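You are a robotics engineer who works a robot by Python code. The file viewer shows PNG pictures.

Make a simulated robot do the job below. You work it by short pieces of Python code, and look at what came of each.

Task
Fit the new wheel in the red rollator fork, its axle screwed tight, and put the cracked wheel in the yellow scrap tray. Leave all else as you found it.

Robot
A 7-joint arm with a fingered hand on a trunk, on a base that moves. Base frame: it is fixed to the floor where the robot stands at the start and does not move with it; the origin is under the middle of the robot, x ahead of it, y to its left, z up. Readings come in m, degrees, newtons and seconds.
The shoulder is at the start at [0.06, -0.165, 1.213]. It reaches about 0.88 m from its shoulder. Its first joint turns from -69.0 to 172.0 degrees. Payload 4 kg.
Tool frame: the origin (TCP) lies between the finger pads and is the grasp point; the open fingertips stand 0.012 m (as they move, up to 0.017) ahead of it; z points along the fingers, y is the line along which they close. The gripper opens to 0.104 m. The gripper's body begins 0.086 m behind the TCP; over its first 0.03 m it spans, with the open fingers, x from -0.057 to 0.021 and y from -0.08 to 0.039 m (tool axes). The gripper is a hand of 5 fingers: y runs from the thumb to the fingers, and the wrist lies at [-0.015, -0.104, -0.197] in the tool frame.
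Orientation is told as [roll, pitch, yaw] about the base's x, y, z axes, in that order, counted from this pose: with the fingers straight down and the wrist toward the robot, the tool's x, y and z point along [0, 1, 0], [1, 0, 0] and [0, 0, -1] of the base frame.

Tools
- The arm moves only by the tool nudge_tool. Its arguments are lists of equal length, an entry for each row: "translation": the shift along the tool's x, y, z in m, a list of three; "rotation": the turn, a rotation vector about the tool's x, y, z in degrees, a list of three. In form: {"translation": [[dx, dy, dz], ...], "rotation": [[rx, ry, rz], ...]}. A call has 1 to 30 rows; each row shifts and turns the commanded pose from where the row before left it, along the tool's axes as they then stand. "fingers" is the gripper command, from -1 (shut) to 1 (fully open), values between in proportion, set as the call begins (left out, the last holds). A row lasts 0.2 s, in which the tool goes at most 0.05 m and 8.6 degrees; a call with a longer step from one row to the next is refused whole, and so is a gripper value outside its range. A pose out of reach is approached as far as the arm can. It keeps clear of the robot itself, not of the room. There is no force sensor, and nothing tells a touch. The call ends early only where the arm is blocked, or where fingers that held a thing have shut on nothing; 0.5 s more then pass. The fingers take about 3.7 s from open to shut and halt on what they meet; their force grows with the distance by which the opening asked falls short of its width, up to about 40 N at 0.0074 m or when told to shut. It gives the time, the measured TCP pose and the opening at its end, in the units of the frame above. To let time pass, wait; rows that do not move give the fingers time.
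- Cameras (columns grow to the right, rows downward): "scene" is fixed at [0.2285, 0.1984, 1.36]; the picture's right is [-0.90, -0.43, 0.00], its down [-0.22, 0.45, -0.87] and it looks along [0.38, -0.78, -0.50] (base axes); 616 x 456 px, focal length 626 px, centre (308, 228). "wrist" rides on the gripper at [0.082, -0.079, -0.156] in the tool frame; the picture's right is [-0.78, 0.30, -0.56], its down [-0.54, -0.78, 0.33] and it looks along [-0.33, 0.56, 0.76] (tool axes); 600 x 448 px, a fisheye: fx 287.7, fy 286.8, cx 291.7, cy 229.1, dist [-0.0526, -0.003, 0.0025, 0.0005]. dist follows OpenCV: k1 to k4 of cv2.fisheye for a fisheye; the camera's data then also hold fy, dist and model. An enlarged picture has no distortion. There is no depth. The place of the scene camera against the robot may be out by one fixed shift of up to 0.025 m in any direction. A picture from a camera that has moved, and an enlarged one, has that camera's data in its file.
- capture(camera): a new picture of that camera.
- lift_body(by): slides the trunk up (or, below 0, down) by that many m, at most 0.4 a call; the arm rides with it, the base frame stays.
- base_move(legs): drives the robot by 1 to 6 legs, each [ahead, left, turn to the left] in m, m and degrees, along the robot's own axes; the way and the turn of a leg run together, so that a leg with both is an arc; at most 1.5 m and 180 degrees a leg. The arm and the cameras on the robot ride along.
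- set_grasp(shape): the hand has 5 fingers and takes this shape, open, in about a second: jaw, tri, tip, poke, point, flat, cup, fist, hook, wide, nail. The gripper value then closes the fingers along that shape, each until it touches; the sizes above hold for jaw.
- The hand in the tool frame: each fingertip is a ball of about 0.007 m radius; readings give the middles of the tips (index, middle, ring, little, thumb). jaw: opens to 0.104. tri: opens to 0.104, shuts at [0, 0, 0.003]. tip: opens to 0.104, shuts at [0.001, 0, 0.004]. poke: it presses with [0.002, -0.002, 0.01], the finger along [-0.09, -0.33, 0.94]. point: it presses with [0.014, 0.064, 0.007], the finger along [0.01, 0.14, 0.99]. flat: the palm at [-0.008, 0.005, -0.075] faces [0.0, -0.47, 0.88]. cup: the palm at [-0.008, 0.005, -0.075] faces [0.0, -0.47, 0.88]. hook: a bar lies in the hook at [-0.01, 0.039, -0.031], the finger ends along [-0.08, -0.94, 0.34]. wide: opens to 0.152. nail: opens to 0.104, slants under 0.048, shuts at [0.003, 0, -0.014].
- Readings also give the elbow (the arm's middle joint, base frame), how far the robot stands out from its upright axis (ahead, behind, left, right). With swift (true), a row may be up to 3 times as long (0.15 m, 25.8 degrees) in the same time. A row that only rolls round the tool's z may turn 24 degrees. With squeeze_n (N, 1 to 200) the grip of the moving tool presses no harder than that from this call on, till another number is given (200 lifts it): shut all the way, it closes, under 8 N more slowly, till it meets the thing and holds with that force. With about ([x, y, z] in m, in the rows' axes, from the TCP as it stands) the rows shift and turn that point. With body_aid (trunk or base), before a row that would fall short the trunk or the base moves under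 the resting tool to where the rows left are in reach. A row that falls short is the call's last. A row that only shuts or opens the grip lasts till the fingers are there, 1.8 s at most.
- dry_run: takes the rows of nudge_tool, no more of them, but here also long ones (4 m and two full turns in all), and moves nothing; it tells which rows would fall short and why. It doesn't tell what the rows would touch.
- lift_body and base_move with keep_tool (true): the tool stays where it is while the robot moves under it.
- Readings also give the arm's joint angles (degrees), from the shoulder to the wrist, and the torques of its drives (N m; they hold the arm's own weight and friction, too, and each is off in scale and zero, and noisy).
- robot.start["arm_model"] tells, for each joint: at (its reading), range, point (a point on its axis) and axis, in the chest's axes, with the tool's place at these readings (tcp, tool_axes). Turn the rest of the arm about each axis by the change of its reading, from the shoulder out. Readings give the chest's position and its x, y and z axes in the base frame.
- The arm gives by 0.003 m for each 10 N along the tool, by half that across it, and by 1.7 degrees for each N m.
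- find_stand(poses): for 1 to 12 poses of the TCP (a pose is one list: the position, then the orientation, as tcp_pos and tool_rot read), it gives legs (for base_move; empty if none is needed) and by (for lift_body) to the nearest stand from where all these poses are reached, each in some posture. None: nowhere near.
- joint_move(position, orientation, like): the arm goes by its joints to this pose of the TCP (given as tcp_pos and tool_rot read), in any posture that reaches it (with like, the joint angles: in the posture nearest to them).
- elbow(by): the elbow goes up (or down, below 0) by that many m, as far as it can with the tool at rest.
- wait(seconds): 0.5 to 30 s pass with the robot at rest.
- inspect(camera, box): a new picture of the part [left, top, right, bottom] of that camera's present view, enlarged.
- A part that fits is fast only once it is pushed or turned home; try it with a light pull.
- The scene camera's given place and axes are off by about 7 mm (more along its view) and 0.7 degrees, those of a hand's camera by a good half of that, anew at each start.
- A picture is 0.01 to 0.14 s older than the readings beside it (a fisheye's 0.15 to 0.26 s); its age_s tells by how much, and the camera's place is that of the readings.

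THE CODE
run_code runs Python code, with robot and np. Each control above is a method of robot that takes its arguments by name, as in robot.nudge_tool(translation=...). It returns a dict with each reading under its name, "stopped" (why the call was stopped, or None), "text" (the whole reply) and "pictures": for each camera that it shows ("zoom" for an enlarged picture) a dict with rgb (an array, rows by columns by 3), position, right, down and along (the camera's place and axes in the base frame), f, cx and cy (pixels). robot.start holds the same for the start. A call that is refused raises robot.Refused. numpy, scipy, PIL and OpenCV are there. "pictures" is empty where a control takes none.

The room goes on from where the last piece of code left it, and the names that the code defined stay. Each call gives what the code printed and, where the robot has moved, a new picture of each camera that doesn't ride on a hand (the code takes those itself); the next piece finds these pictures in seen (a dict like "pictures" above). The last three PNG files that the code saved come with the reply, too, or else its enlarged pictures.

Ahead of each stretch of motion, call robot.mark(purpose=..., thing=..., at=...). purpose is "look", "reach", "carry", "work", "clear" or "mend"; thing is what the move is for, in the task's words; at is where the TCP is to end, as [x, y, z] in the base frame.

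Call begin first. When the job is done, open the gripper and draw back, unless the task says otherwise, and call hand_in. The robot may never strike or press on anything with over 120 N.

Request:
begin()

```text
The code runs in /workdir/runs/start0.
t: 0.0
tcp_pos: [0.3143, -0.415, 1.0171]
tool_rot: [0.1, 0.1, 0.0]
opening: 0.1037
shape: jaw
fingertips: [[0.0062, 0.0576, 0.0024], [-0.0107, 0.0587, 0.004], [-0.0284, 0.059, -0.0005], [-0.0428, 0.0574, -0.0186], [-0.0002, -0.0593, 0.0019]]
joint angles: [5.5, 145.9, -56.1, 132.6, 72.5, 10.0, 45.6]
joint torques: [4.05, 10.09, 2.16, -2.75, 0.11, 0.76, -0.08]
elbow: [0.0456, -0.3685, 1.4807]
trunk travel left (down, up): [-0.708, 0.202]
robot x, y, heading: [-0.0015, 0.0008, -0.2]
stands out: [0.392, 0.24, 0.24, 0.485]
chest position: [0.0012, -0.0038, 1.2128]
chest axes: [[1.0, 0.0, -0.0007], [0.0, 1.0, 0.0035], [0.0007, -0.0035, 1.0]]
at 0 s; pictures: scene
```

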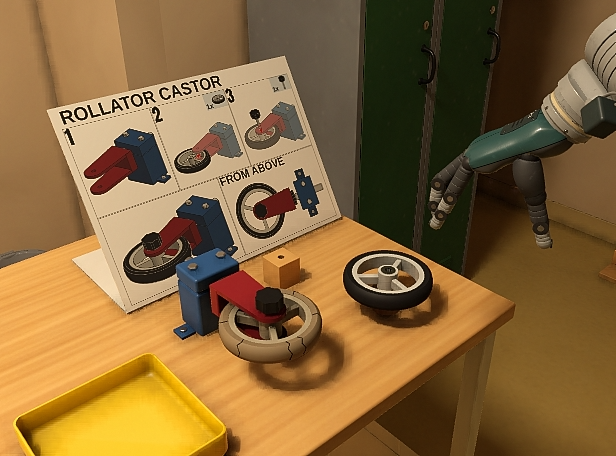

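```python
print(robot.start.keys())
print(robot.start['arm_model'])
for k,v in robot.start['pictures'].items():
    print(k,{a:b for a,b in v.items() if a!='rgb'})
r=robot.inspect(camera='scene',box=[40,50,350,320])
r2=robot.inspect(camera='scene',box=[160,230,340,380])
r3=robot.inspect(camera='scene',box=[320,220,460,330])
```

```text
dict_keys(['stopped', 'text', 't', 'tcp_pos', 'tool_rot', 'opening', 'shape', 'fingertips', 'joint angles', 'joint torques', 'elbow', 'trunk travel left (down, up)', 'robot x, y, heading', 'stands out', 'chest position', 'chest axes', 'pictures', 'arm_model'])
{'at': [5.49, 145.92, -56.08, 132.65, 72.52, 10.03, 45.62], 'range': [[-66.0, 170.0], [-23.0, 147.0], [-147.0, 147.0], [2.0, 144.0], [-164.0, 164.0], [-115.0, 115.0], [-172.0, 172.0]], 'point': [[0.0592, -0.0908, 0.0003], [0.0592, -0.1608, 0.0005], [0.0511, -0.2176, 0.0848], [0.0441, -0.3641, 0.2733], [0.1018, -0.3948, 0.192], [0.2096, -0.4229, 0.0051], [0.2427, -0.4231, -0.0388]], 'axis': [[0.0, -1.0, 0.0035], [-0.9953, -0.0003, -0.0964], [-0.0798, -0.5574, 0.8264], [0.7959, 0.4635, 0.3895], [0.4956, -0.129, -0.8589], [0.5709, -0.6969, 0.4341], [0.602, -0.0042, -0.7985]], 'slides': [False, False, False, False, False, False, False], 'tcp': [0.3141, -0.4089, -0.1922], 'tool_axes': [[-0.0003, 1.0, -0.0055], [1.0, 0.0003, 0.0002], [0.0002, -0.0055, -1.0]]}
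scene {'position': array([0.2285, 0.1984, 1.36  ]), 'right': array([-0.9009, -0.434 ,  0.    ]), 'down': array([-0.2163,  0.449 , -0.867 ]), 'along': array([ 0.3763, -0.7811, -0.4984]), 'f': 626.4, 'cx': 308.0, 'cy': 228.0, 'age_s': 0.097}
wrist {'position': array([ 0.2365, -0.3336,  1.1742]), 'right': array([ 0.2966, -0.7772,  0.5549]), 'down': array([-0.7774, -0.534 , -0.3323]), 'along': array([ 0.5546, -0.3328, -0.7627]), 'f': 287.7, 'cx': 291.7, 'cy': 229.1, 'fy': 286.8, 'dist': array([-0.0526, -0.003 ,  0.0025,  0.0005]), 'model': 'fisheye', 'age_s': 0.229}
at 0 s; pictures: 002_zoom.png, 003_zoom.png, 004_zoom.png
```

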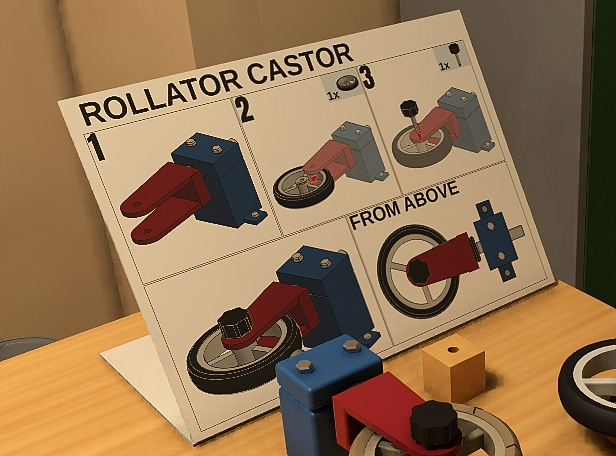

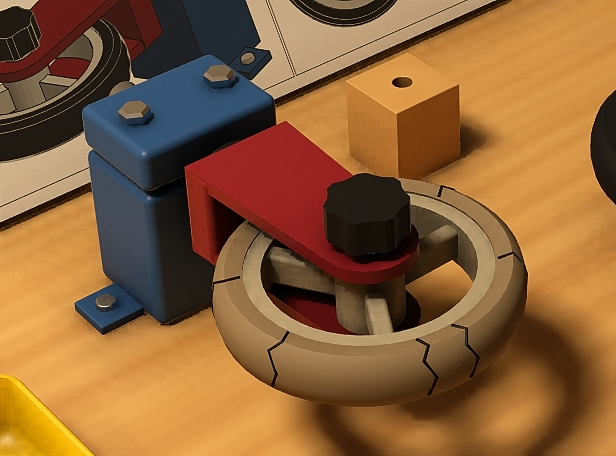

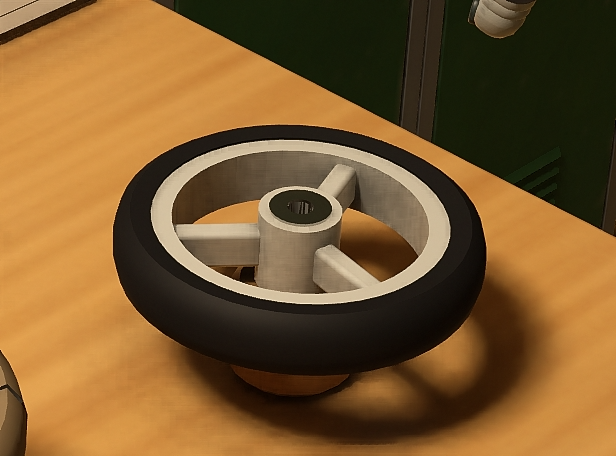

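```python
from PIL import Image
import cv2
def save(p,name,scale=1):
    im=Image.fromarray(p['rgb'])
    if scale!=1: im=im.resize((int(im.width*scale),int(im.height*scale)),Image.LANCZOS)
    im.save(name)
w0=robot.capture(camera='wrist')['pictures']['wrist']
save(w0,'w0.png',2)
a=robot.inspect(camera='scene',box=[160,70,310,182]);save(a['pictures']['zoom'],'a.png',1.5)
b=robot.inspect(camera='scene',box=[110,150,340,310]);save(b['pictures']['zoom'],'b.png',1.5)
print({k:v for k,v in a['pictures']['zoom'].items() if k!='rgb'})
```

```text
{'position': array([0.2285, 0.1984, 1.36  ]), 'right': array([-0.9009, -0.434 ,  0.    ]), 'down': array([-0.2163,  0.449 , -0.867 ]), 'along': array([ 0.3763, -0.7811, -0.4984]), 'f': 2550.4, 'cx': 605.2, 'cy': 643.3, 'age_s': 0.097}
at 0 s; pictures: w0.png, a.png, b.png
```

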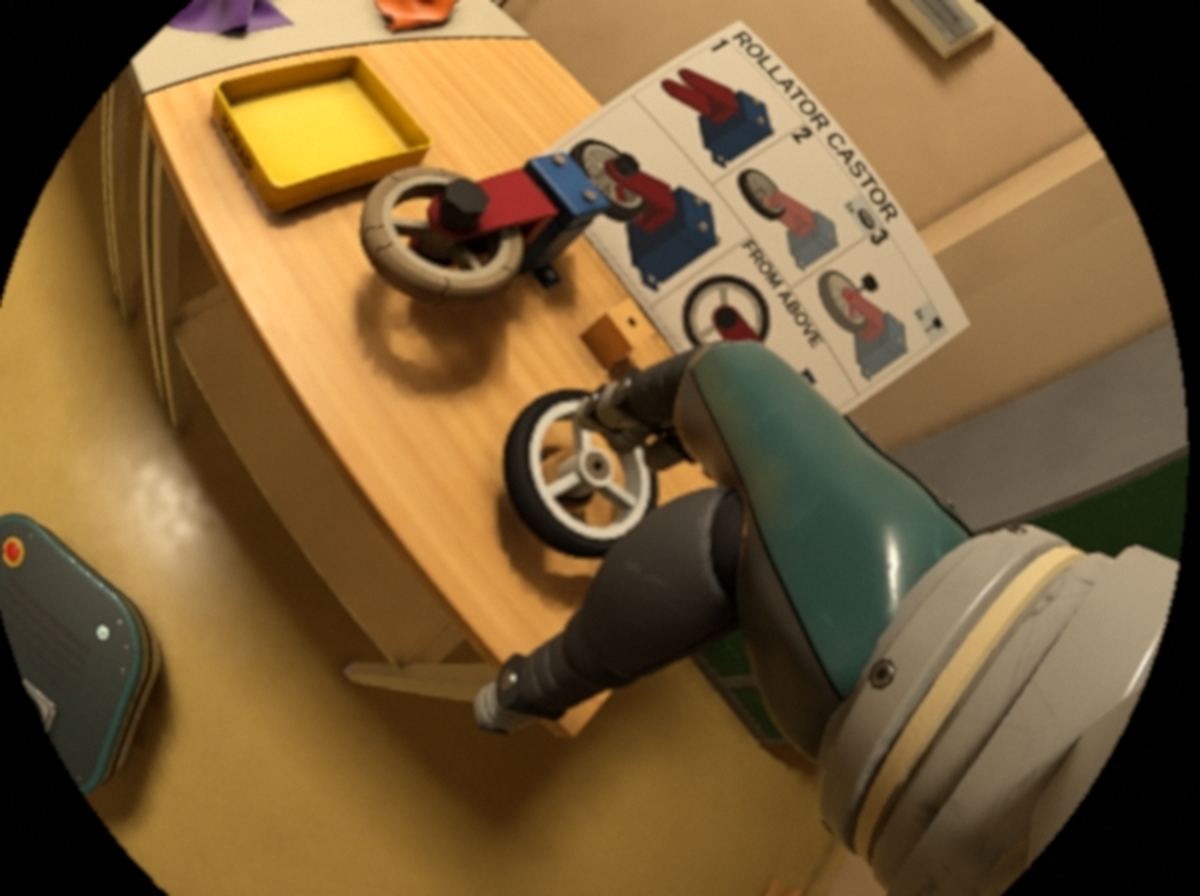

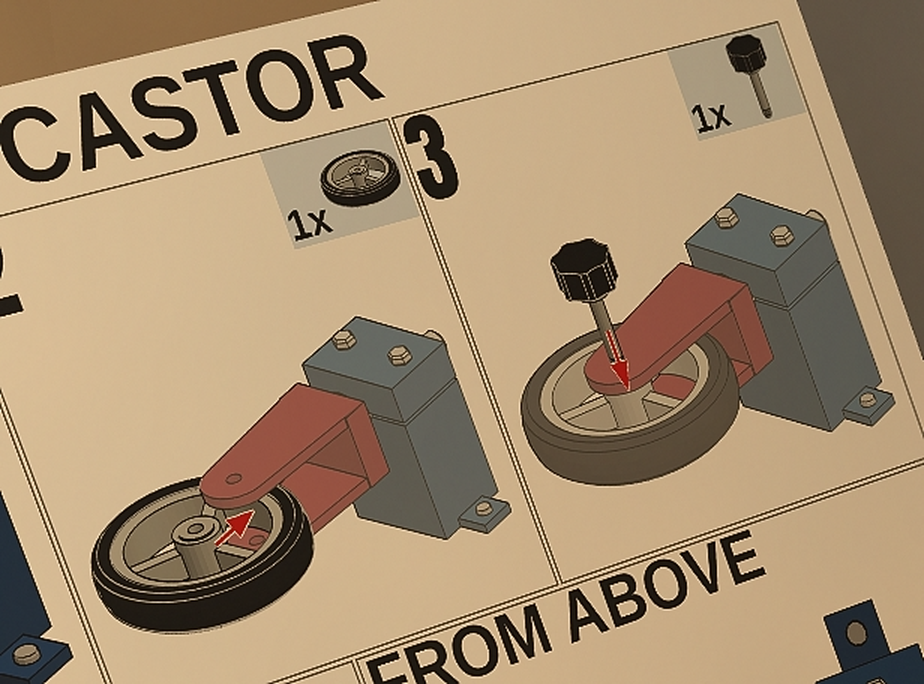

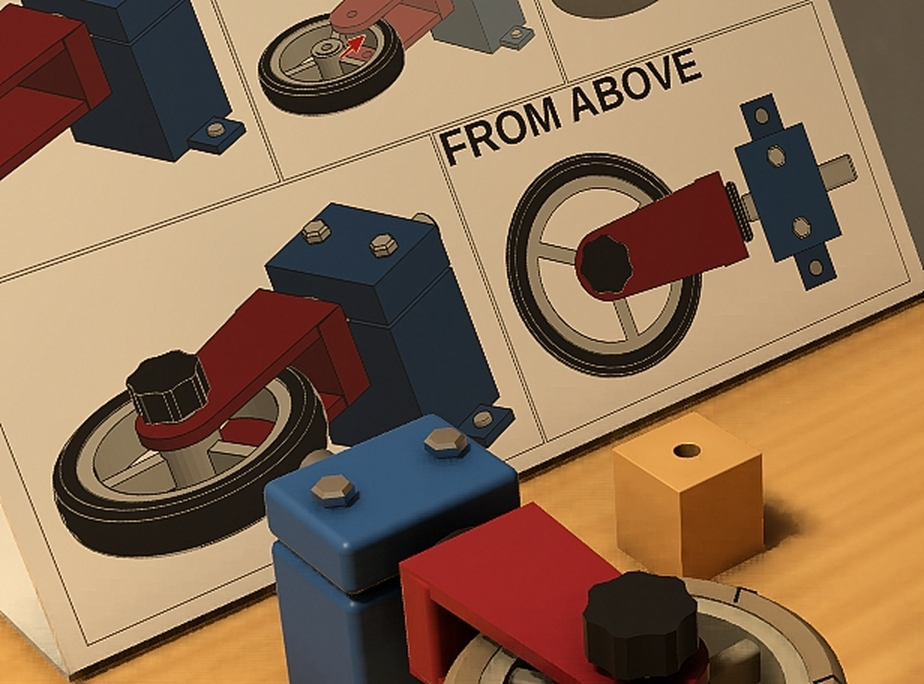

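```python
def zoom(cam,box,name=None,scale=1.5):
    p=robot.inspect(camera=cam,box=box)['pictures']['zoom']
    if name: save(p,name,scale)
    return p
def info(p): print({k:v for k,v in p.items() if k!='rgb'}, p['rgb'].shape)
wz1=zoom('wrist',[170,60,330,180],'a.png');info(wz1)
wz2=zoom('wrist',[230,170,370,290],'b.png');info(wz2)
wz3=zoom('wrist',[90,10,230,120],'c.png');info(wz3)
sz1=r2['pictures']['zoom'];sz2=r3['pictures']['zoom'];info(sz1);info(sz2)
```

```text
{'position': array([ 0.2365, -0.3336,  1.1742]), 'right': array([ 0.2966, -0.7772,  0.5549]), 'down': array([-0.7774, -0.534 , -0.3323]), 'along': array([ 0.5546, -0.3328, -0.7627]), 'f': 860.9, 'cx': 465.5, 'cy': 699.4, 'age_s': 0.229} (600, 600, 3)
{'position': array([ 0.2365, -0.3336,  1.1742]), 'right': array([ 0.2966, -0.7772,  0.5549]), 'down': array([-0.7774, -0.534 , -0.3323]), 'along': array([ 0.5546, -0.3328, -0.7627]), 'f': 1182.0, 'cx': 262.5, 'cy': 295.9, 'age_s': 0.229} (600, 600, 3)
{'position': array([ 0.2365, -0.3336,  1.1742]), 'right': array([ 0.2966, -0.7772,  0.5549]), 'down': array([-0.7774, -0.534 , -0.3323]), 'along': array([ 0.5546, -0.3328, -0.7627]), 'f': 536.1, 'cx': 724.2, 'cy': 804.8, 'age_s': 0.229} (600, 600, 3)
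{'position': array([0.2285, 0.1984, 1.36  ]), 'right': array([-0.9009, -0.434 ,  0.    ]), 'down': array([-0.2163,  0.449 , -0.867 ]), 'along': array([ 0.3763, -0.7811, -0.4984]), 'f': 1904.3, 'cx': 484.3, 'cy': -6.1, 'age_s': 0.097} (456, 616, 3)
{'position': array([0.2285, 0.1984, 1.36  ]), 'right': array([-0.9009, -0.434 ,  0.    ]), 'down': array([-0.2163,  0.449 , -0.867 ]), 'along': array([ 0.3763, -0.7811, -0.4984]), 'f': 2596.8, 'cx': -31.9, 'cy': 33.2, 'age_s': 0.097} (456, 616, 3)
at 0 s; pictures: a.png, b.png, c.png
```

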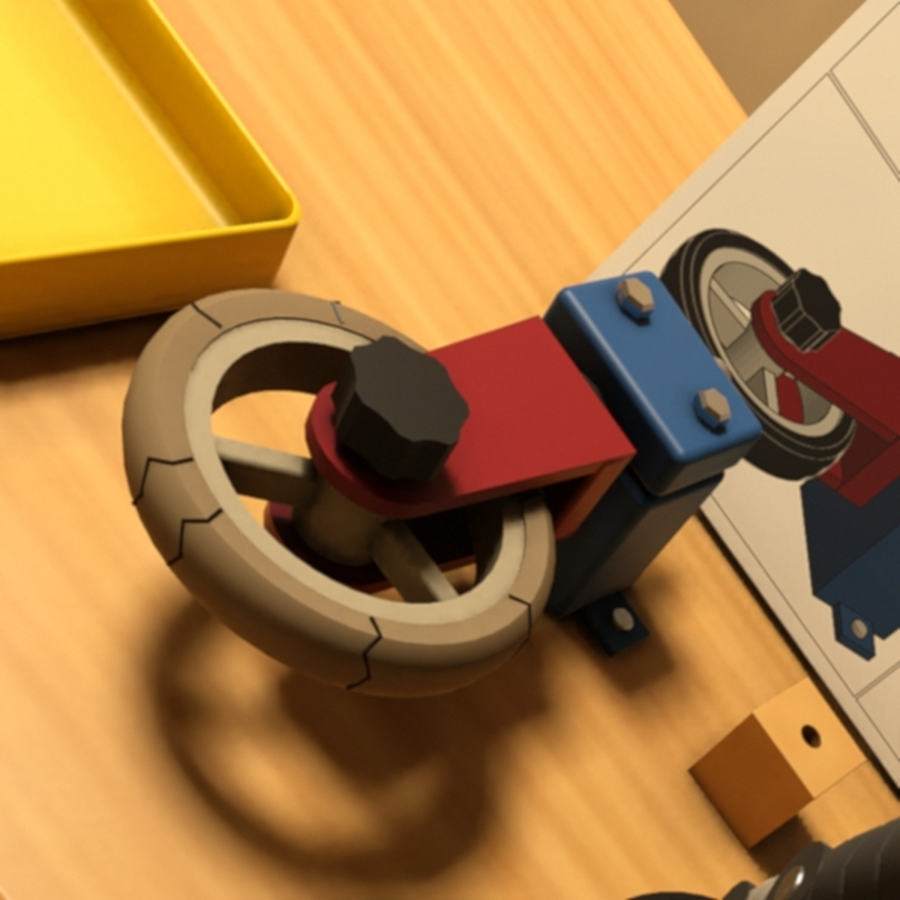

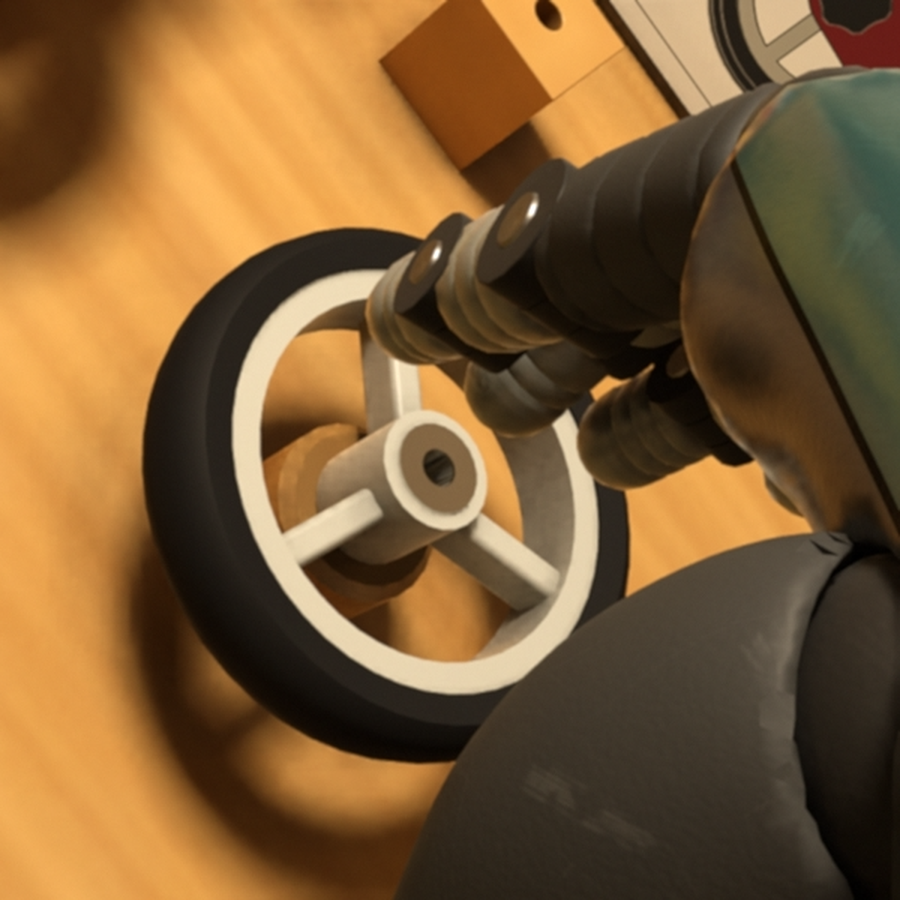

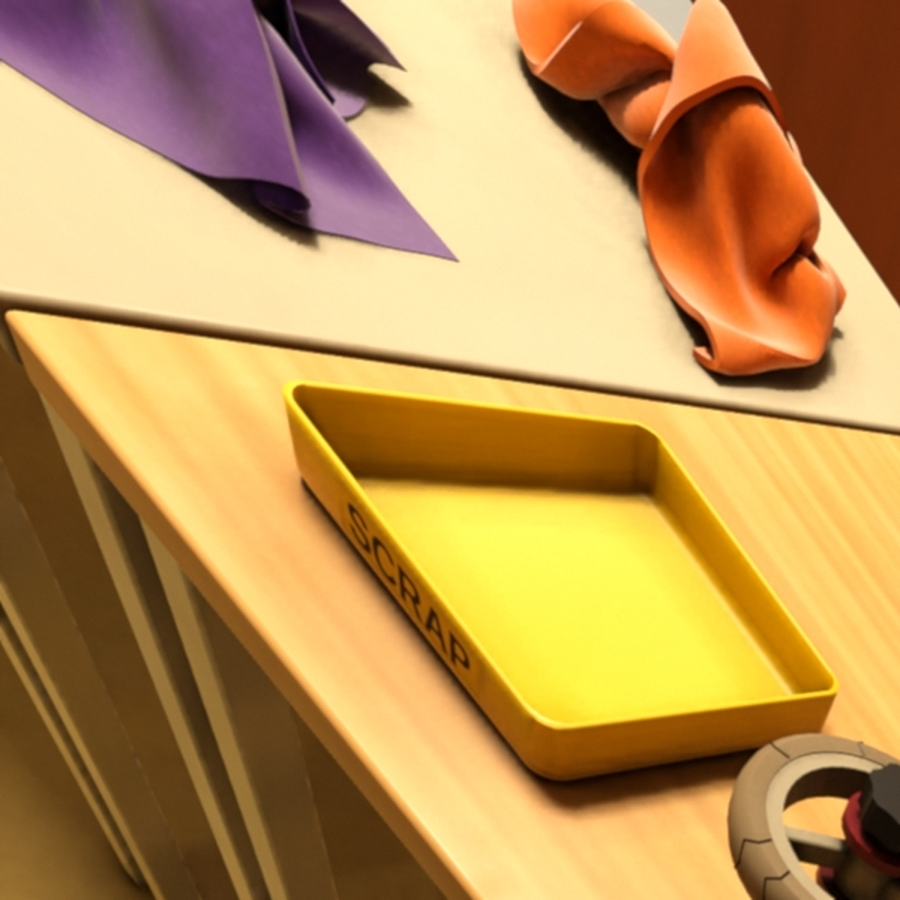

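```python
def ray(p,u,v,s=1.0):
    u=(u+0.5)/s-0.5; v=(v+0.5)/s-0.5
    if p.get('model')=='fisheye':
        K=np.array([[p['f'],0,p['cx']],[0,p['fy'],p['cy']],[0,0,1]])
        x,y=cv2.fisheye.undistortPoints(np.array([[[u,v]]],float),K,np.array(p['dist'],float))[0,0]
    else:
        x=(u-p['cx'])/p['f'];y=(v-p['cy'])/p['f']
    d=x*p['right']+y*p['down']+p['along']
    return np.array(p['position']),d/np.linalg.norm(d)
def tri(*rays):
    A=np.zeros((3,3));b=np.zeros(3)
    for o,d in rays:
        M=np.eye(3)-np.outer(d,d);A+=M;b+=M@o
    X=np.linalg.solve(A,b)
    return X,[round(float(np.linalg.norm(np.cross(X-o,d))),4) for o,d in rays]
def onz(r,z):
    o,d=r;return o+d*(z-o[2])/d[2]
def proj(p,X,s=1.0):
    X=np.atleast_2d(X)-p['position']
    c=np.stack([X@p['right'],X@p['down'],X@p['along']],1)
    if p.get('model')=='fisheye':
        K=np.array([[p['f'],0,p['cx']],[0,p['fy'],p['cy']],[0,0,1]])
        uv=cv2.fisheye.distortPoints((c[:,:2]/c[:,2:])[None].astype(float),K,np.array(p['dist'],float))[0]
    else: uv=c[:,:2]/c[:,2:]*p['f']+[p['cx'],p['cy']]
    return (uv+0.5)*s-0.5
np.set_printoptions(precision=4,suppress=True,linewidth=150)
s0=robot.start['pictures']['scene']
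pts={
'knob':((sz1,367,199),(wz1,402,394)),
'boltL':((sz1,135,108),(wz1,636,295)),
'boltR':((sz1,219,72),(wz1,714,405)),
'forkL':((sz1,186,166),(wz1,539,317)),
'forkR':((sz1,287,121),(wz1,634,454)),
'blockhole':((sz1,402,82),(wz1,811,736)),
'blk_nearL':((sz1,398,113),(wz1,753,712)),
'blk_nearR':((sz1,459,83),(wz1,813,798)),
'blk_farL':((sz1,346,81),(wz1,808,678)),
'blk_nearLbot':((sz1,399,180),(wz1,689,770)),
'newhub':((sz2,300,207),(wz2,438,467)),
'tray_farR':((s0,151,353),(wz3,837,686)),
'tray_nearR':((s0,227,431),(wz3,545,726)),
}
for k,(a,b) in pts.items():
    print(k,*tri(ray(*a),ray(*b,s=1.5)))
print('table corner',tri(ray(s0,515,304),ray(w0,570,735,2)))
```

```text
knob [ 0.5151 -0.2966  0.9455] [0.0004, 0.0004]
boltL [ 0.6401 -0.3267  0.9321] [0.0004, 0.0004]
boltR [ 0.6237 -0.3645  0.9323] [0.0003, 0.0003]
forkL [ 0.6037 -0.308   0.9268] [0.001, 0.001]
forkR [ 0.5835 -0.3519  0.9272] [0.0007, 0.0007]
blockhole [ 0.5869 -0.457   0.8847] [0.0006, 0.0006]
blk_nearL [ 0.5766 -0.4333  0.8849] [0.001, 0.001]
blk_nearR [ 0.5616 -0.4658  0.8857] [0.0003, 0.0003]
blk_farL [ 0.6117 -0.448   0.8837] [0.0008, 0.0008]
blk_nearLbot [ 0.5766 -0.4335  0.8465] [0.0002, 0.0002]
newhub [ 0.4309 -0.4604  0.9066] [0.0014, 0.0014]
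tray_farR [ 0.6374 -0.2269  0.8727] [0.0026, 0.0026]
tray_nearR [ 0.4983 -0.1683  0.8698] [0.0035, 0.0035]
table corner (array([ 0.277 , -0.5329,  0.8537]), [0.0046, 0.0046])
at 0 s; pictures: none, as the robot has not moved
```

```python
sk=zoom('scene',[215,268,325,368],'a.png',2);info(sk)
sn=zoom('scene',[335,240,440,320],'b.png',2);info(sn)
sa=zoom('scene',[225,68,328,152],'c.png',2);info(sa)
```

```text
{'position': array([0.2285, 0.1984, 1.36  ]), 'right': array([-0.9009, -0.434 ,  0.    ]), 'down': array([-0.2163,  0.449 , -0.867 ]), 'along': array([ 0.3763, -0.7811, -0.4984]), 'f': 2856.5, 'cx': 481.3, 'cy': -182.4, 'age_s': 0.097} (456, 616, 3)
{'position': array([0.2285, 0.1984, 1.36  ]), 'right': array([-0.9009, -0.434 ,  0.    ]), 'down': array([-0.2163,  0.449 , -0.867 ]), 'along': array([ 0.3763, -0.7811, -0.4984]), 'f': 3570.6, 'cx': -145.2, 'cy': -68.4, 'age_s': 0.097} (456, 616, 3)
{'position': array([0.2285, 0.1984, 1.36  ]), 'right': array([-0.9009, -0.434 ,  0.    ]), 'down': array([-0.2163,  0.449 , -0.867 ]), 'along': array([ 0.3763, -0.7811, -0.4984]), 'f': 3400.6, 'cx': 479.0, 'cy': 868.6, 'age_s': 0.097} (456, 616, 3)
at 0 s; pictures: a.png, b.png, c.png
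```

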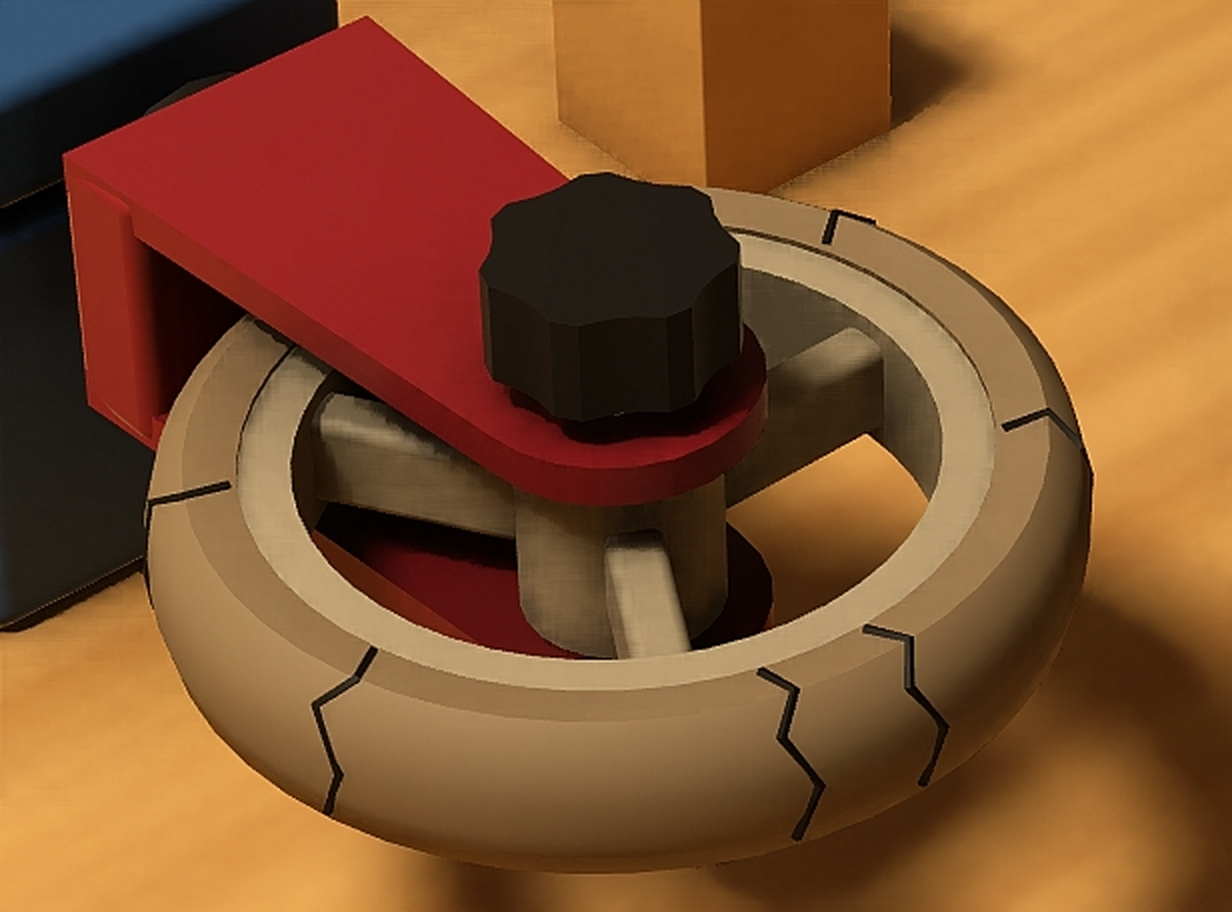

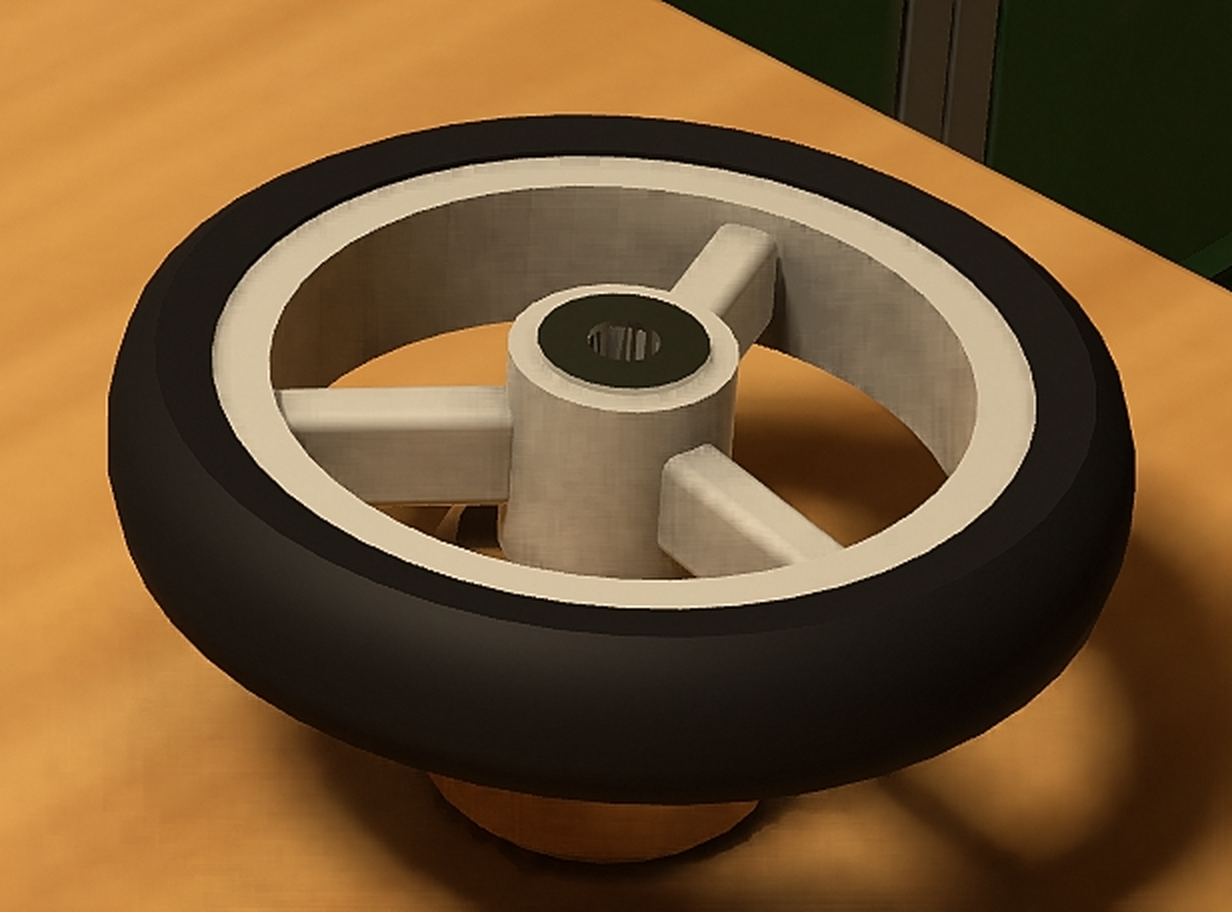

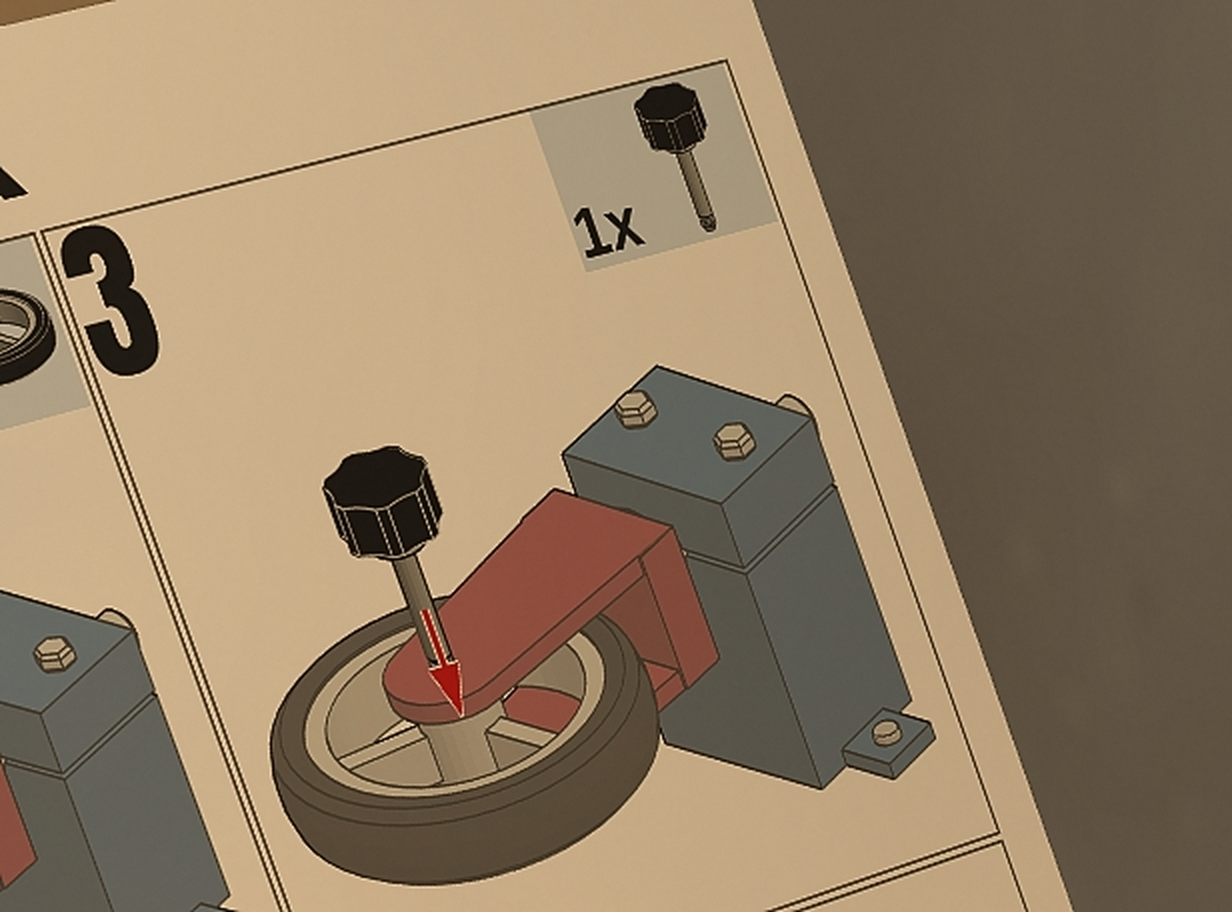

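```python
from scipy.optimize import least_squares
def fitcircle(obs,x0,fix=None):
    rays=[ray(p,u,v,s) for p,s,l in obs for u,v in l]
    def f(x):
        x=x.copy()
        if fix:
            for k,v in fix.items(): x[k]=v
        return [np.linalg.norm(onz(r,x[2])[:2]-x[:2])-x[3] for r in rays]
    s=least_squares(f,np.array(x0,float),x_scale=0.01)
    x=s.x.copy()
    if fix:
        for k,v in fix.items(): x[k]=v
    return x,np.std(s.fun)
print('new rim outer',fitcircle([(sn,2,[(213,355),(600,155),(1036,410),(660,608),(300,507),(900,232),(350,198),(930,549)]),(wz2,1.5,[(232,430),(365,269),(450,694),(598,530),(290,598),(270,320),(560,644)])],[.43,-.46,.9,.048]))
print('new rim inner',fitcircle([(sn,2,[(270,360),(600,186),(977,400),(660,579),(845,547),(365,503)]),(wz2,1.5,[(261,430),(355,301),(445,662),(573,530),(302,568)])],[.43,-.46,.9,.048]))
print('new bearing',fitcircle([(sn,2,[(538,337),(622,293),(711,344),(628,387)]),(wz2,1.5,[(401,462),(432,422),(476,474),(445,513)])],[.43,-.46,.9,.01]))
print('new bore',fitcircle([(sn,2,[(587,339),(622,320),(661,342),(626,360)]),(wz2,1.5,[(423,465),(436,449),(455,470),(442,486)])],[.43,-.46,.9,.004]))
print('old rim outer',fitcircle([(sk,2,[(238,460),(620,690),(995,440),(825,257),(295,347),(375,640),(865,622)]),(wz1,1.5,[(186,400),(275,318),(415,623),(524,540),(222,508),(510,594),(300,583)])],[.515,-.296,.92,.048]))
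print('knob top',fitcircle([(sk,2,[(482,275),(565,324),(680,316),(739,255),(700,191),(605,173),(505,208)]),(wz1,1.5,[(385,337),(437,359),(468,408),(448,447),(392,447),(358,409),(351,355)])],[.515,-.296,.945,.016]))
for n,(u,v) in dict(fL=(64,157),fR=(367,16),edge=(490,432),tip1=(620,467),tip2=(766,375)).items(): print(n,onz(ray(sk,u,v,2),0.927))
# vertical drops
def zat(r,xy):
    o,d=r;t=((np.array(xy)-o[:2])@d[:2])/(d[:2]@d[:2]);return (o+t*d)
P=onz(ray(sk,64,157,2),0.927);print('fork bottom',zat(ray(sk,89,404,2),P[:2]))
P=onz(ray(sk,620,467,2),0.927);print('plate bottom',zat(ray(sk,621,506,2),P[:2]))
P=onz(ray(sk,565,324,2),0.9455);print('knob bottom',zat(ray(sk,568,420,2),P[:2]))
for n,(u,v) in dict(c=(515,304),near=(309,455),right=(345,217),far=(0,268),far2=(95,235)).items(): print(n,onz(ray(s0,u,v),0.846))
for n,(u,v) in dict(a=(287,385),b=(645,423),c=(837,686),d=(545,726)).items(): print('tray',n,onz(ray(wz3,u,v,1.5),0.874))
for n,(u,v) in dict(a=(14,420),b=(151,353),c=(227,431)).items(): print('tray',n,onz(ray(s0,u,v),0.874))
print('board top L',tri(ray(s0,47,110),ray(w0,740,21,2)),'R',tri(ray(s0,285,56),ray(w0,970,324,2)))
print('board bottom',onz(ray(s0,128,313),0.846),onz(ray(s0,342,217),0.846))
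```

```text
new rim outer (array([ 0.4317, -0.4617,  0.9007,  0.0458]), np.float64(0.0015159871863142118))
new rim inner (array([ 0.4322, -0.4622,  0.8997,  0.0395]), np.float64(0.001641161359327846))
new bearing (array([ 0.4316, -0.4614,  0.9055,  0.0097]), np.float64(0.0012765190638180453))
new bore (array([ 0.4315, -0.4614,  0.9054,  0.0043]), np.float64(0.0011953389376452386))
old rim outer (array([ 0.5168, -0.2969,  0.9159,  0.0465]), np.float64(0.0016980302266869206))
knob top (array([ 0.5164, -0.2974,  0.9451,  0.0165]), np.float64(0.0012767456391794608))
fL [ 0.6021 -0.3053  0.927 ]
fR [ 0.5835 -0.3512  0.927 ]
edge [ 0.5227 -0.2789  0.927 ]
tip1 [ 0.5051 -0.2798  0.927 ]
tip2 [ 0.4975 -0.3037  0.927 ]
fork bottom [ 0.602  -0.3054  0.8864]
plate bottom [ 0.5051 -0.2797  0.921 ]
knob bottom [ 0.5126 -0.2806  0.931 ]
c [ 0.2731 -0.5425  0.846 ]
near [ 0.416  -0.1932  0.846 ]
right [ 0.5762 -0.6682  0.846 ]
far [ 0.9761 -0.3019  0.846 ]
far2 [ 0.9166 -0.4374  0.846 ]
tray a [ 0.5614 -0.0298  0.874 ]
tray b [ 0.701  -0.0852  0.874 ]
tray c [ 0.6399 -0.2273  0.874 ]
tray d [ 0.4992 -0.1702  0.874 ]
tray a [ 0.6946 -0.0813  0.874 ]
tray b [ 0.6331 -0.2234  0.874 ]
tray c [ 0.4921 -0.1629  0.874 ]
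board top L (array([ 0.8745, -0.3599,  1.0867]), [0.0002, 0.0002]) R (array([ 0.7125, -0.7175,  1.0883]), [0.0032, 0.0032])
board bottom [ 0.734  -0.2984  0.846 ] [ 0.5808 -0.666   0.846 ]
at 0 s; pictures: none, as the robot has not moved
```

```python
from scipy.spatial.transform import Rotation as Rot, Slerp
R0=np.array([[0,1,0],[1,0,0],[0,0,-1.]]).T
def Rof(rpy): return Rot.from_euler('xyz',rpy,degrees=True).as_matrix()@R0
def rpyof(R): return Rot.from_matrix(R@R0.T).as_euler('xyz',degrees=True)
def Y(yaw): return Rof([0,0,yaw])
def rows_from(p,R,poses):
    T=[];W=[]
    for q,S in poses:
        T.append((R.T@(np.array(q)-p)).tolist());W.append(Rot.from_matrix(R.T@S).as_rotvec(degrees=True).tolist())
        p,R=np.array(q),S
    return T,W
st=robot.start
cp=np.array(st['tcp_pos']);cR=Rof(st['tool_rot'])
def dry(poses):
    T,W=rows_from(cp,cR,poses)
    r=robot.dry_run(translation=T,rotation=W);print(r['text']);return r
K=np.array([0.516,-0.297,0.947])
r=dry([(K+[0,0,.05],Y(0))]+[(K,Y(-a)) for a in range(0,300,15)])
print(r.keys())
r=dry([(K+[0,0,.05],Y(0))]+[(K,Y(a)) for a in range(0,300,15)])
```

```text
would fall short: row 11, 12, 13, 14, 15, 16, 17, 18, 19, 20, 21 (row 11: joint 1, 2 at its end (1 is at the shoulder); short by 0.001 m and 4.0 degrees; another posture of the arm reaches the last pose; with body_aid the robot looks for a place from which the rows are in reach)
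fingertips at the last pose, as now bent (base frame): [[0.526, -0.239, 0.945], [0.542, -0.243, 0.944], [0.559, -0.247, 0.948], [0.573, -0.253, 0.967], [0.501, -0.354, 0.946]]
dict_keys(['stopped', 'text', 'would fall short', 'fingertips at the last pose, as now bent (base frame)', 'pictures'])
would fall short: row 12, 13, 14, 15, 16, 17, 18 (row 12: joint 1, 2 at its end (1 is at the shoulder); short by 0.001 m and 7.0 degrees; another posture of the arm reaches the last pose; with body_aid the robot looks for a place from which the rows are in reach)
fingertips at the last pose, as now bent (base frame): [[0.537, -0.351, 0.945], [0.521, -0.357, 0.944], [0.505, -0.361, 0.948], [0.49, -0.363, 0.967], [0.501, -0.24, 0.946]]
at 0 s; pictures: scene
```

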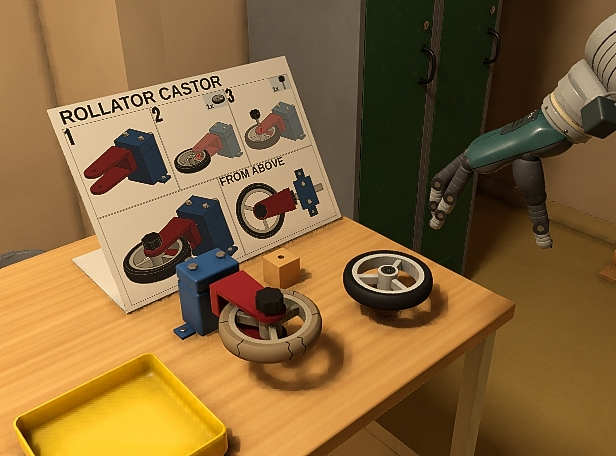

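```python
am=st['arm_model']
AT=np.array(am['at']);RG=np.array(am['range']);PT=np.array(am['point']);AX=np.array(am['axis']);AX/=np.linalg.norm(AX,axis=1)[:,None]
def fk(q,s=st):
    R=np.eye(3);t=np.zeros(3);ps=[];axs=[]
    for i in range(7):
        ps.append(R@PT[i]+t);axs.append(R@AX[i])
        Ri=Rot.from_rotvec(AX[i]*np.radians(q[i]-AT[i])).as_matrix()
        t=R@(PT[i]-Ri@PT[i])+t;R=R@Ri
    C=np.array(s['chest axes']).T;c=np.array(s['chest position'])
    return C@(R@am['tcp']+t)+c,C@R@np.array(am['tool_axes']).T,np.array(ps)@C.T+c,np.array(axs)@C.T
def jac(q,s=st):
    p,R,ps,ax=fk(q,s);return np.vstack([np.cross(ax,p-ps).T,ax.T])
def ik(q,p,R,s=st):
    q=np.array(q,float)
    for it in range(100):
        p1,R1,ps,ax=fk(q,s);e=np.r_[p-p1,Rot.from_matrix(R@R1.T).as_rotvec()]
        if np.linalg.norm(e)<1e-5:break
        J=jac(q,s);dq=J.T@np.linalg.solve(J@J.T+1e-4*np.eye(6),e)
        q=np.clip(q+np.degrees(dq),RG[:,0],RG[:,1])
    return q,np.linalg.norm(e)
q=np.array(st['joint angles'])
for f in np.linspace(0,1,10): q,e=ik(q,cp+(K-cp)*f,Y(0))
for sg in(-1,1):
    qq=q.copy()
    for a in range(0,140,5):
        qq,e=ik(qq,K,Y(sg*a))
        if a%15==0: print(sg*a,qq.round(0),round(e,4),fk(qq)[2][3].round(2))
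```

```text
0 [ 23.  64. -21. 115.  49. -73.  34.] 0.0 [ 0.14 -0.47  1.07]
-15 [ 25.  60. -23. 118.  39. -83.  49.] 0.0 [ 0.15 -0.45  1.06]
-30 [ 28.  55. -25. 118.  31. -95.  62.] 0.0 [ 0.17 -0.44  1.04]
-45 [  31.   49.  -27.  116.   24. -106.   73.] 0.0 [ 0.2  -0.42  1.03]
-60 [  38.   47.  -34.  113.   22. -115.   87.] 0.0022 [ 0.22 -0.41  1.03]
-75 [  61.   54.  -64.  108.   41. -115.  115.] 0.0003 [ 0.25 -0.43  1.12]
-90 [  76.   52.  -83.  102.   55. -115.  134.] 0.0 [ 0.28 -0.42  1.16]
-105 [  84.   49.  -93.   95.   67. -115.  149.] 0.0 [ 0.3  -0.41  1.19]
-120 [  88.   46.  -99.   89.   77. -115.  161.] 0.0 [ 0.31 -0.4   1.2 ]
-135 [  90.   44. -102.   82.   87. -115.  172.] 0.0 [ 0.32 -0.39  1.21]
0 [ 23.  64. -21. 115.  49. -73.  34.] 0.0 [ 0.14 -0.47  1.07]
15 [ 23.  66. -21. 112.  62. -66.  15.] 0.0 [ 0.13 -0.47  1.09]
30 [ 25.  66. -21. 106.  75. -64.  -7.] 0.0 [ 0.14 -0.47  1.09]
45 [ 28.  64. -22. 100.  85. -69. -27.] 0.0 [ 0.15 -0.47  1.09]
60 [ 33.  61. -24.  94.  92. -77. -45.] 0.0 [ 0.17 -0.46  1.08]
75 [ 38.  57. -26.  87.  96. -86. -60.] 0.0 [ 0.19 -0.45  1.07]
90 [ 44.  53. -29.  80.  97. -96. -74.] 0.0 [ 0.22 -0.43  1.07]
105 [  50.   50.  -33.   74.   97. -106.  -88.] 0.0 [ 0.24 -0.42  1.08]
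120 [  54.   46.  -37.   69.   95. -114. -101.] 0.0 [ 0.27 -0.4   1.08]
135 [  64.   47.  -54.   65.  101. -115. -115.] 0.0 [ 0.28 -0.4   1.12]
at 0 s; pictures: none, as the robot has not moved
```

```python
def tips(s): return np.array(s['tcp_pos'])+np.array(s['fingertips'])@Rof(s['tool_rot']).T
def overlay(p,name,scale=2,pts=(),balls=(),circles=(),lines=()):
    im=np.array(Image.fromarray(p['rgb']).resize((int(p['rgb'].shape[1]*scale),int(p['rgb'].shape[0]*scale)),Image.LANCZOS))
    I=lambda a:tuple(int(round(x*16)) for x in a)
    for X in pts:
        cv2.drawMarker(im,tuple(int(round(x)) for x in proj(p,X,scale)[0]),(0,255,255),cv2.MARKER_CROSS,12,1)
    for X in balls:
        r=0.007*p['f']*scale/((X-p['position'])@p['along'])
        cv2.circle(im,I(proj(p,X,scale)[0]),int(r*16),(0,255,0),1,cv2.LINE_AA,4)
    for c in circles:
        a=np.linspace(0,2*np.pi,90);X=np.c_[c[0]+c[3]*np.cos(a),c[1]+c[3]*np.sin(a),c[2]+0*a]
        cv2.polylines(im,[(proj(p,X,scale)*16).round().astype(np.int32)],True,(0,255,255),1,cv2.LINE_AA,4)
    for l in lines:
        cv2.polylines(im,[(proj(p,np.array(l),scale)*16).round().astype(np.int32)],False,(255,0,255),1,cv2.LINE_AA,4)
    Image.fromarray(im).save(name)
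sh0=zoom('scene',[420,160,570,260]);overlay(sh0,'a.png',2,balls=tips(st))
wh0=zoom('wrist',[200,180,400,380]);overlay(wh0,'b.png',1.5,balls=tips(st))
```

```text
at 0 s; pictures: a.png, b.png
```

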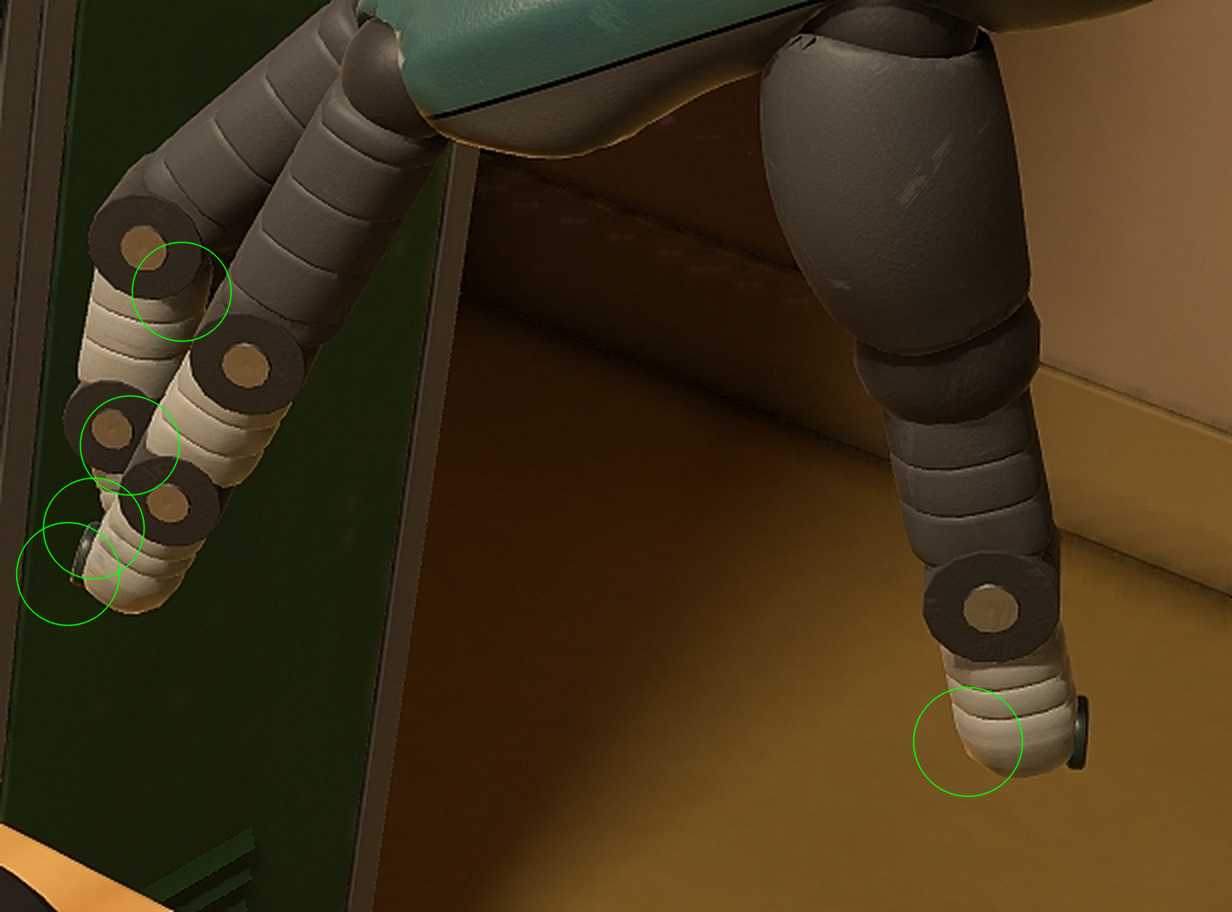

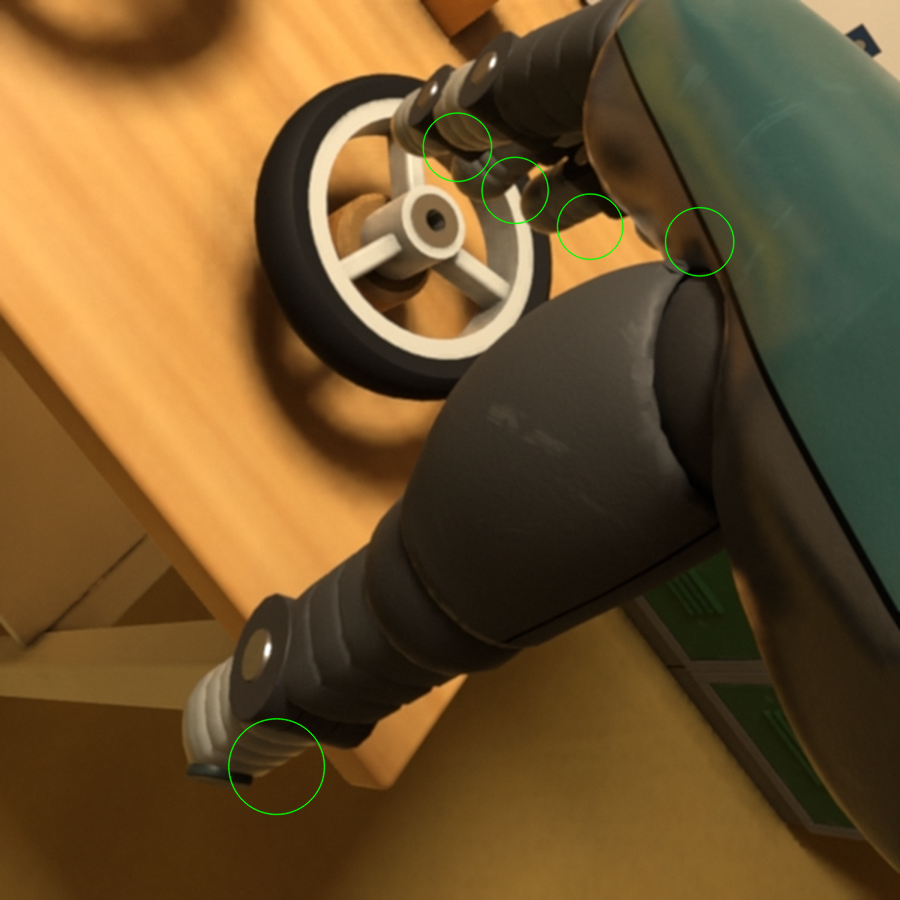

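```python
def tag(p,cam,s):
    p['cam']=cam;p['Rt']=Rof(s['tool_rot']);return p
for p in (s0,sz1,sz2,sk,sn,sa,sh0): tag(p,'scene',st)
for p in (w0,wz1,wz2,wz3,wh0): tag(p,'wrist',st)
cur=st
def zoom(cam,box,name=None,scale=1.5):
    p=tag(robot.inspect(camera=cam,box=[int(round(b)) for b in box])['pictures']['zoom'],cam,cur)
    if name: save(p,name,scale)
    return p
def cap(cam,name=None,scale=2):
    p=tag(robot.capture(camera=cam)['pictures'][cam],cam,cur)
    if name: save(p,name,scale)
    return p
CAL=np.zeros(12)
def C(p,cal=None):
    cal=CAL if cal is None else cal
    c=cal[:6] if p['cam']=='scene' else cal[6:12]
    M=np.c_[p['right'],p['down'],p['along']]
    M2=M@Rot.from_rotvec(c[3:]).as_matrix()
    q=dict(p);q['position']=p['position']+M@c[:3];q['right'],q['down'],q['along']=M2.T
    return q
OBS={k:[(a[0],a[1],a[2],1),(b[0],b[1],b[2],1.5)] for k,(a,b) in pts.items() if 'tray' not in k}
OBS['forkL'][0]=(sk,64,157,2);OBS['forkR'][0]=(sk,367,16,2);OBS['newhub'][0]=(sn,624,340,2);OBS['knob'][0]=(sk,610,248,2)
tp=tips(st)
KN=[(sh0,133,565,2,tp[0]),(sh0,1018,722,2,tp[4]),(wh0,425,124,1.5,tp[0]),(wh0,483,165,1.5,tp[1]),(wh0,555,200,1.5,tp[2]),(wh0,231,728,1.5,tp[4])]
def rres(r,X):
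    o,d=r;return np.cross(X-o,d)
def BA(sig=0.0004,sigk=0.0008):
    global CAL
    def f(cal):
        res=list(cal/np.array([.009,.009,.012,.008,.008,.008,.004,.004,.005,.005,.005,.005]))
        for k,l in OBS.items():
            rs=[ray(C(p,cal),u,v,s) for p,u,v,s in l];X,_=tri(*rs)
            for r in rs: res+=list(rres(r,X)/sig)
        for p,u,v,s,X in KN: res+=list(rres(ray(C(p,cal),u,v,s),X)/sigk)
        return np.array(res)
    s=least_squares(f,CAL,x_scale=0.01);CAL=s.x
    print('cal',CAL,'cost',s.cost)
    out={}
    for k,l in OBS.items():
        X,e=tri(*[ray(C(p),u,v,s) for p,u,v,s in l]);out[k]=X;print(k,X,e)
    print([round(float(np.linalg.norm(rres(ray(C(p),u,v,s),X))),4) for p,u,v,s,X in KN])
    return out
P=BA()
```

```text
cal [-0.0092  0.0011 -0.0134  0.0004 -0.0026  0.0046  0.0063  0.0048  0.0002 -0.0014  0.0021 -0.0006] cost 20.937627981831383
knob [ 0.5326 -0.3028  0.9327] [0.0006, 0.0006]
boltL [ 0.664  -0.335   0.9188] [0.0, 0.0]
boltR [ 0.6475 -0.3752  0.9185] [0.0, 0.0]
forkL [ 0.6265 -0.315   0.9124] [0.0007, 0.0007]
forkR [ 0.6058 -0.3619  0.9126] [0.0, 0.0]
blockhole [ 0.6106 -0.4747  0.8661] [0.0002, 0.0002]
blk_nearL [ 0.5994 -0.4493  0.8666] [0.0004, 0.0004]
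blk_nearR [ 0.5842 -0.4844  0.8667] [0.0002, 0.0002]
blk_farL [ 0.6365 -0.4649  0.8655] [0.0004, 0.0004]
blk_nearLbot [ 0.5995 -0.4496  0.8258] [0.0011, 0.0011]
newhub [ 0.4462 -0.4798  0.8871] [0.0002, 0.0002]
[0.0005, 0.0003, 0.0005, 0.0002, 0.0008, 0.0005]
at 0 s; pictures: none, as the robot has not moved
```

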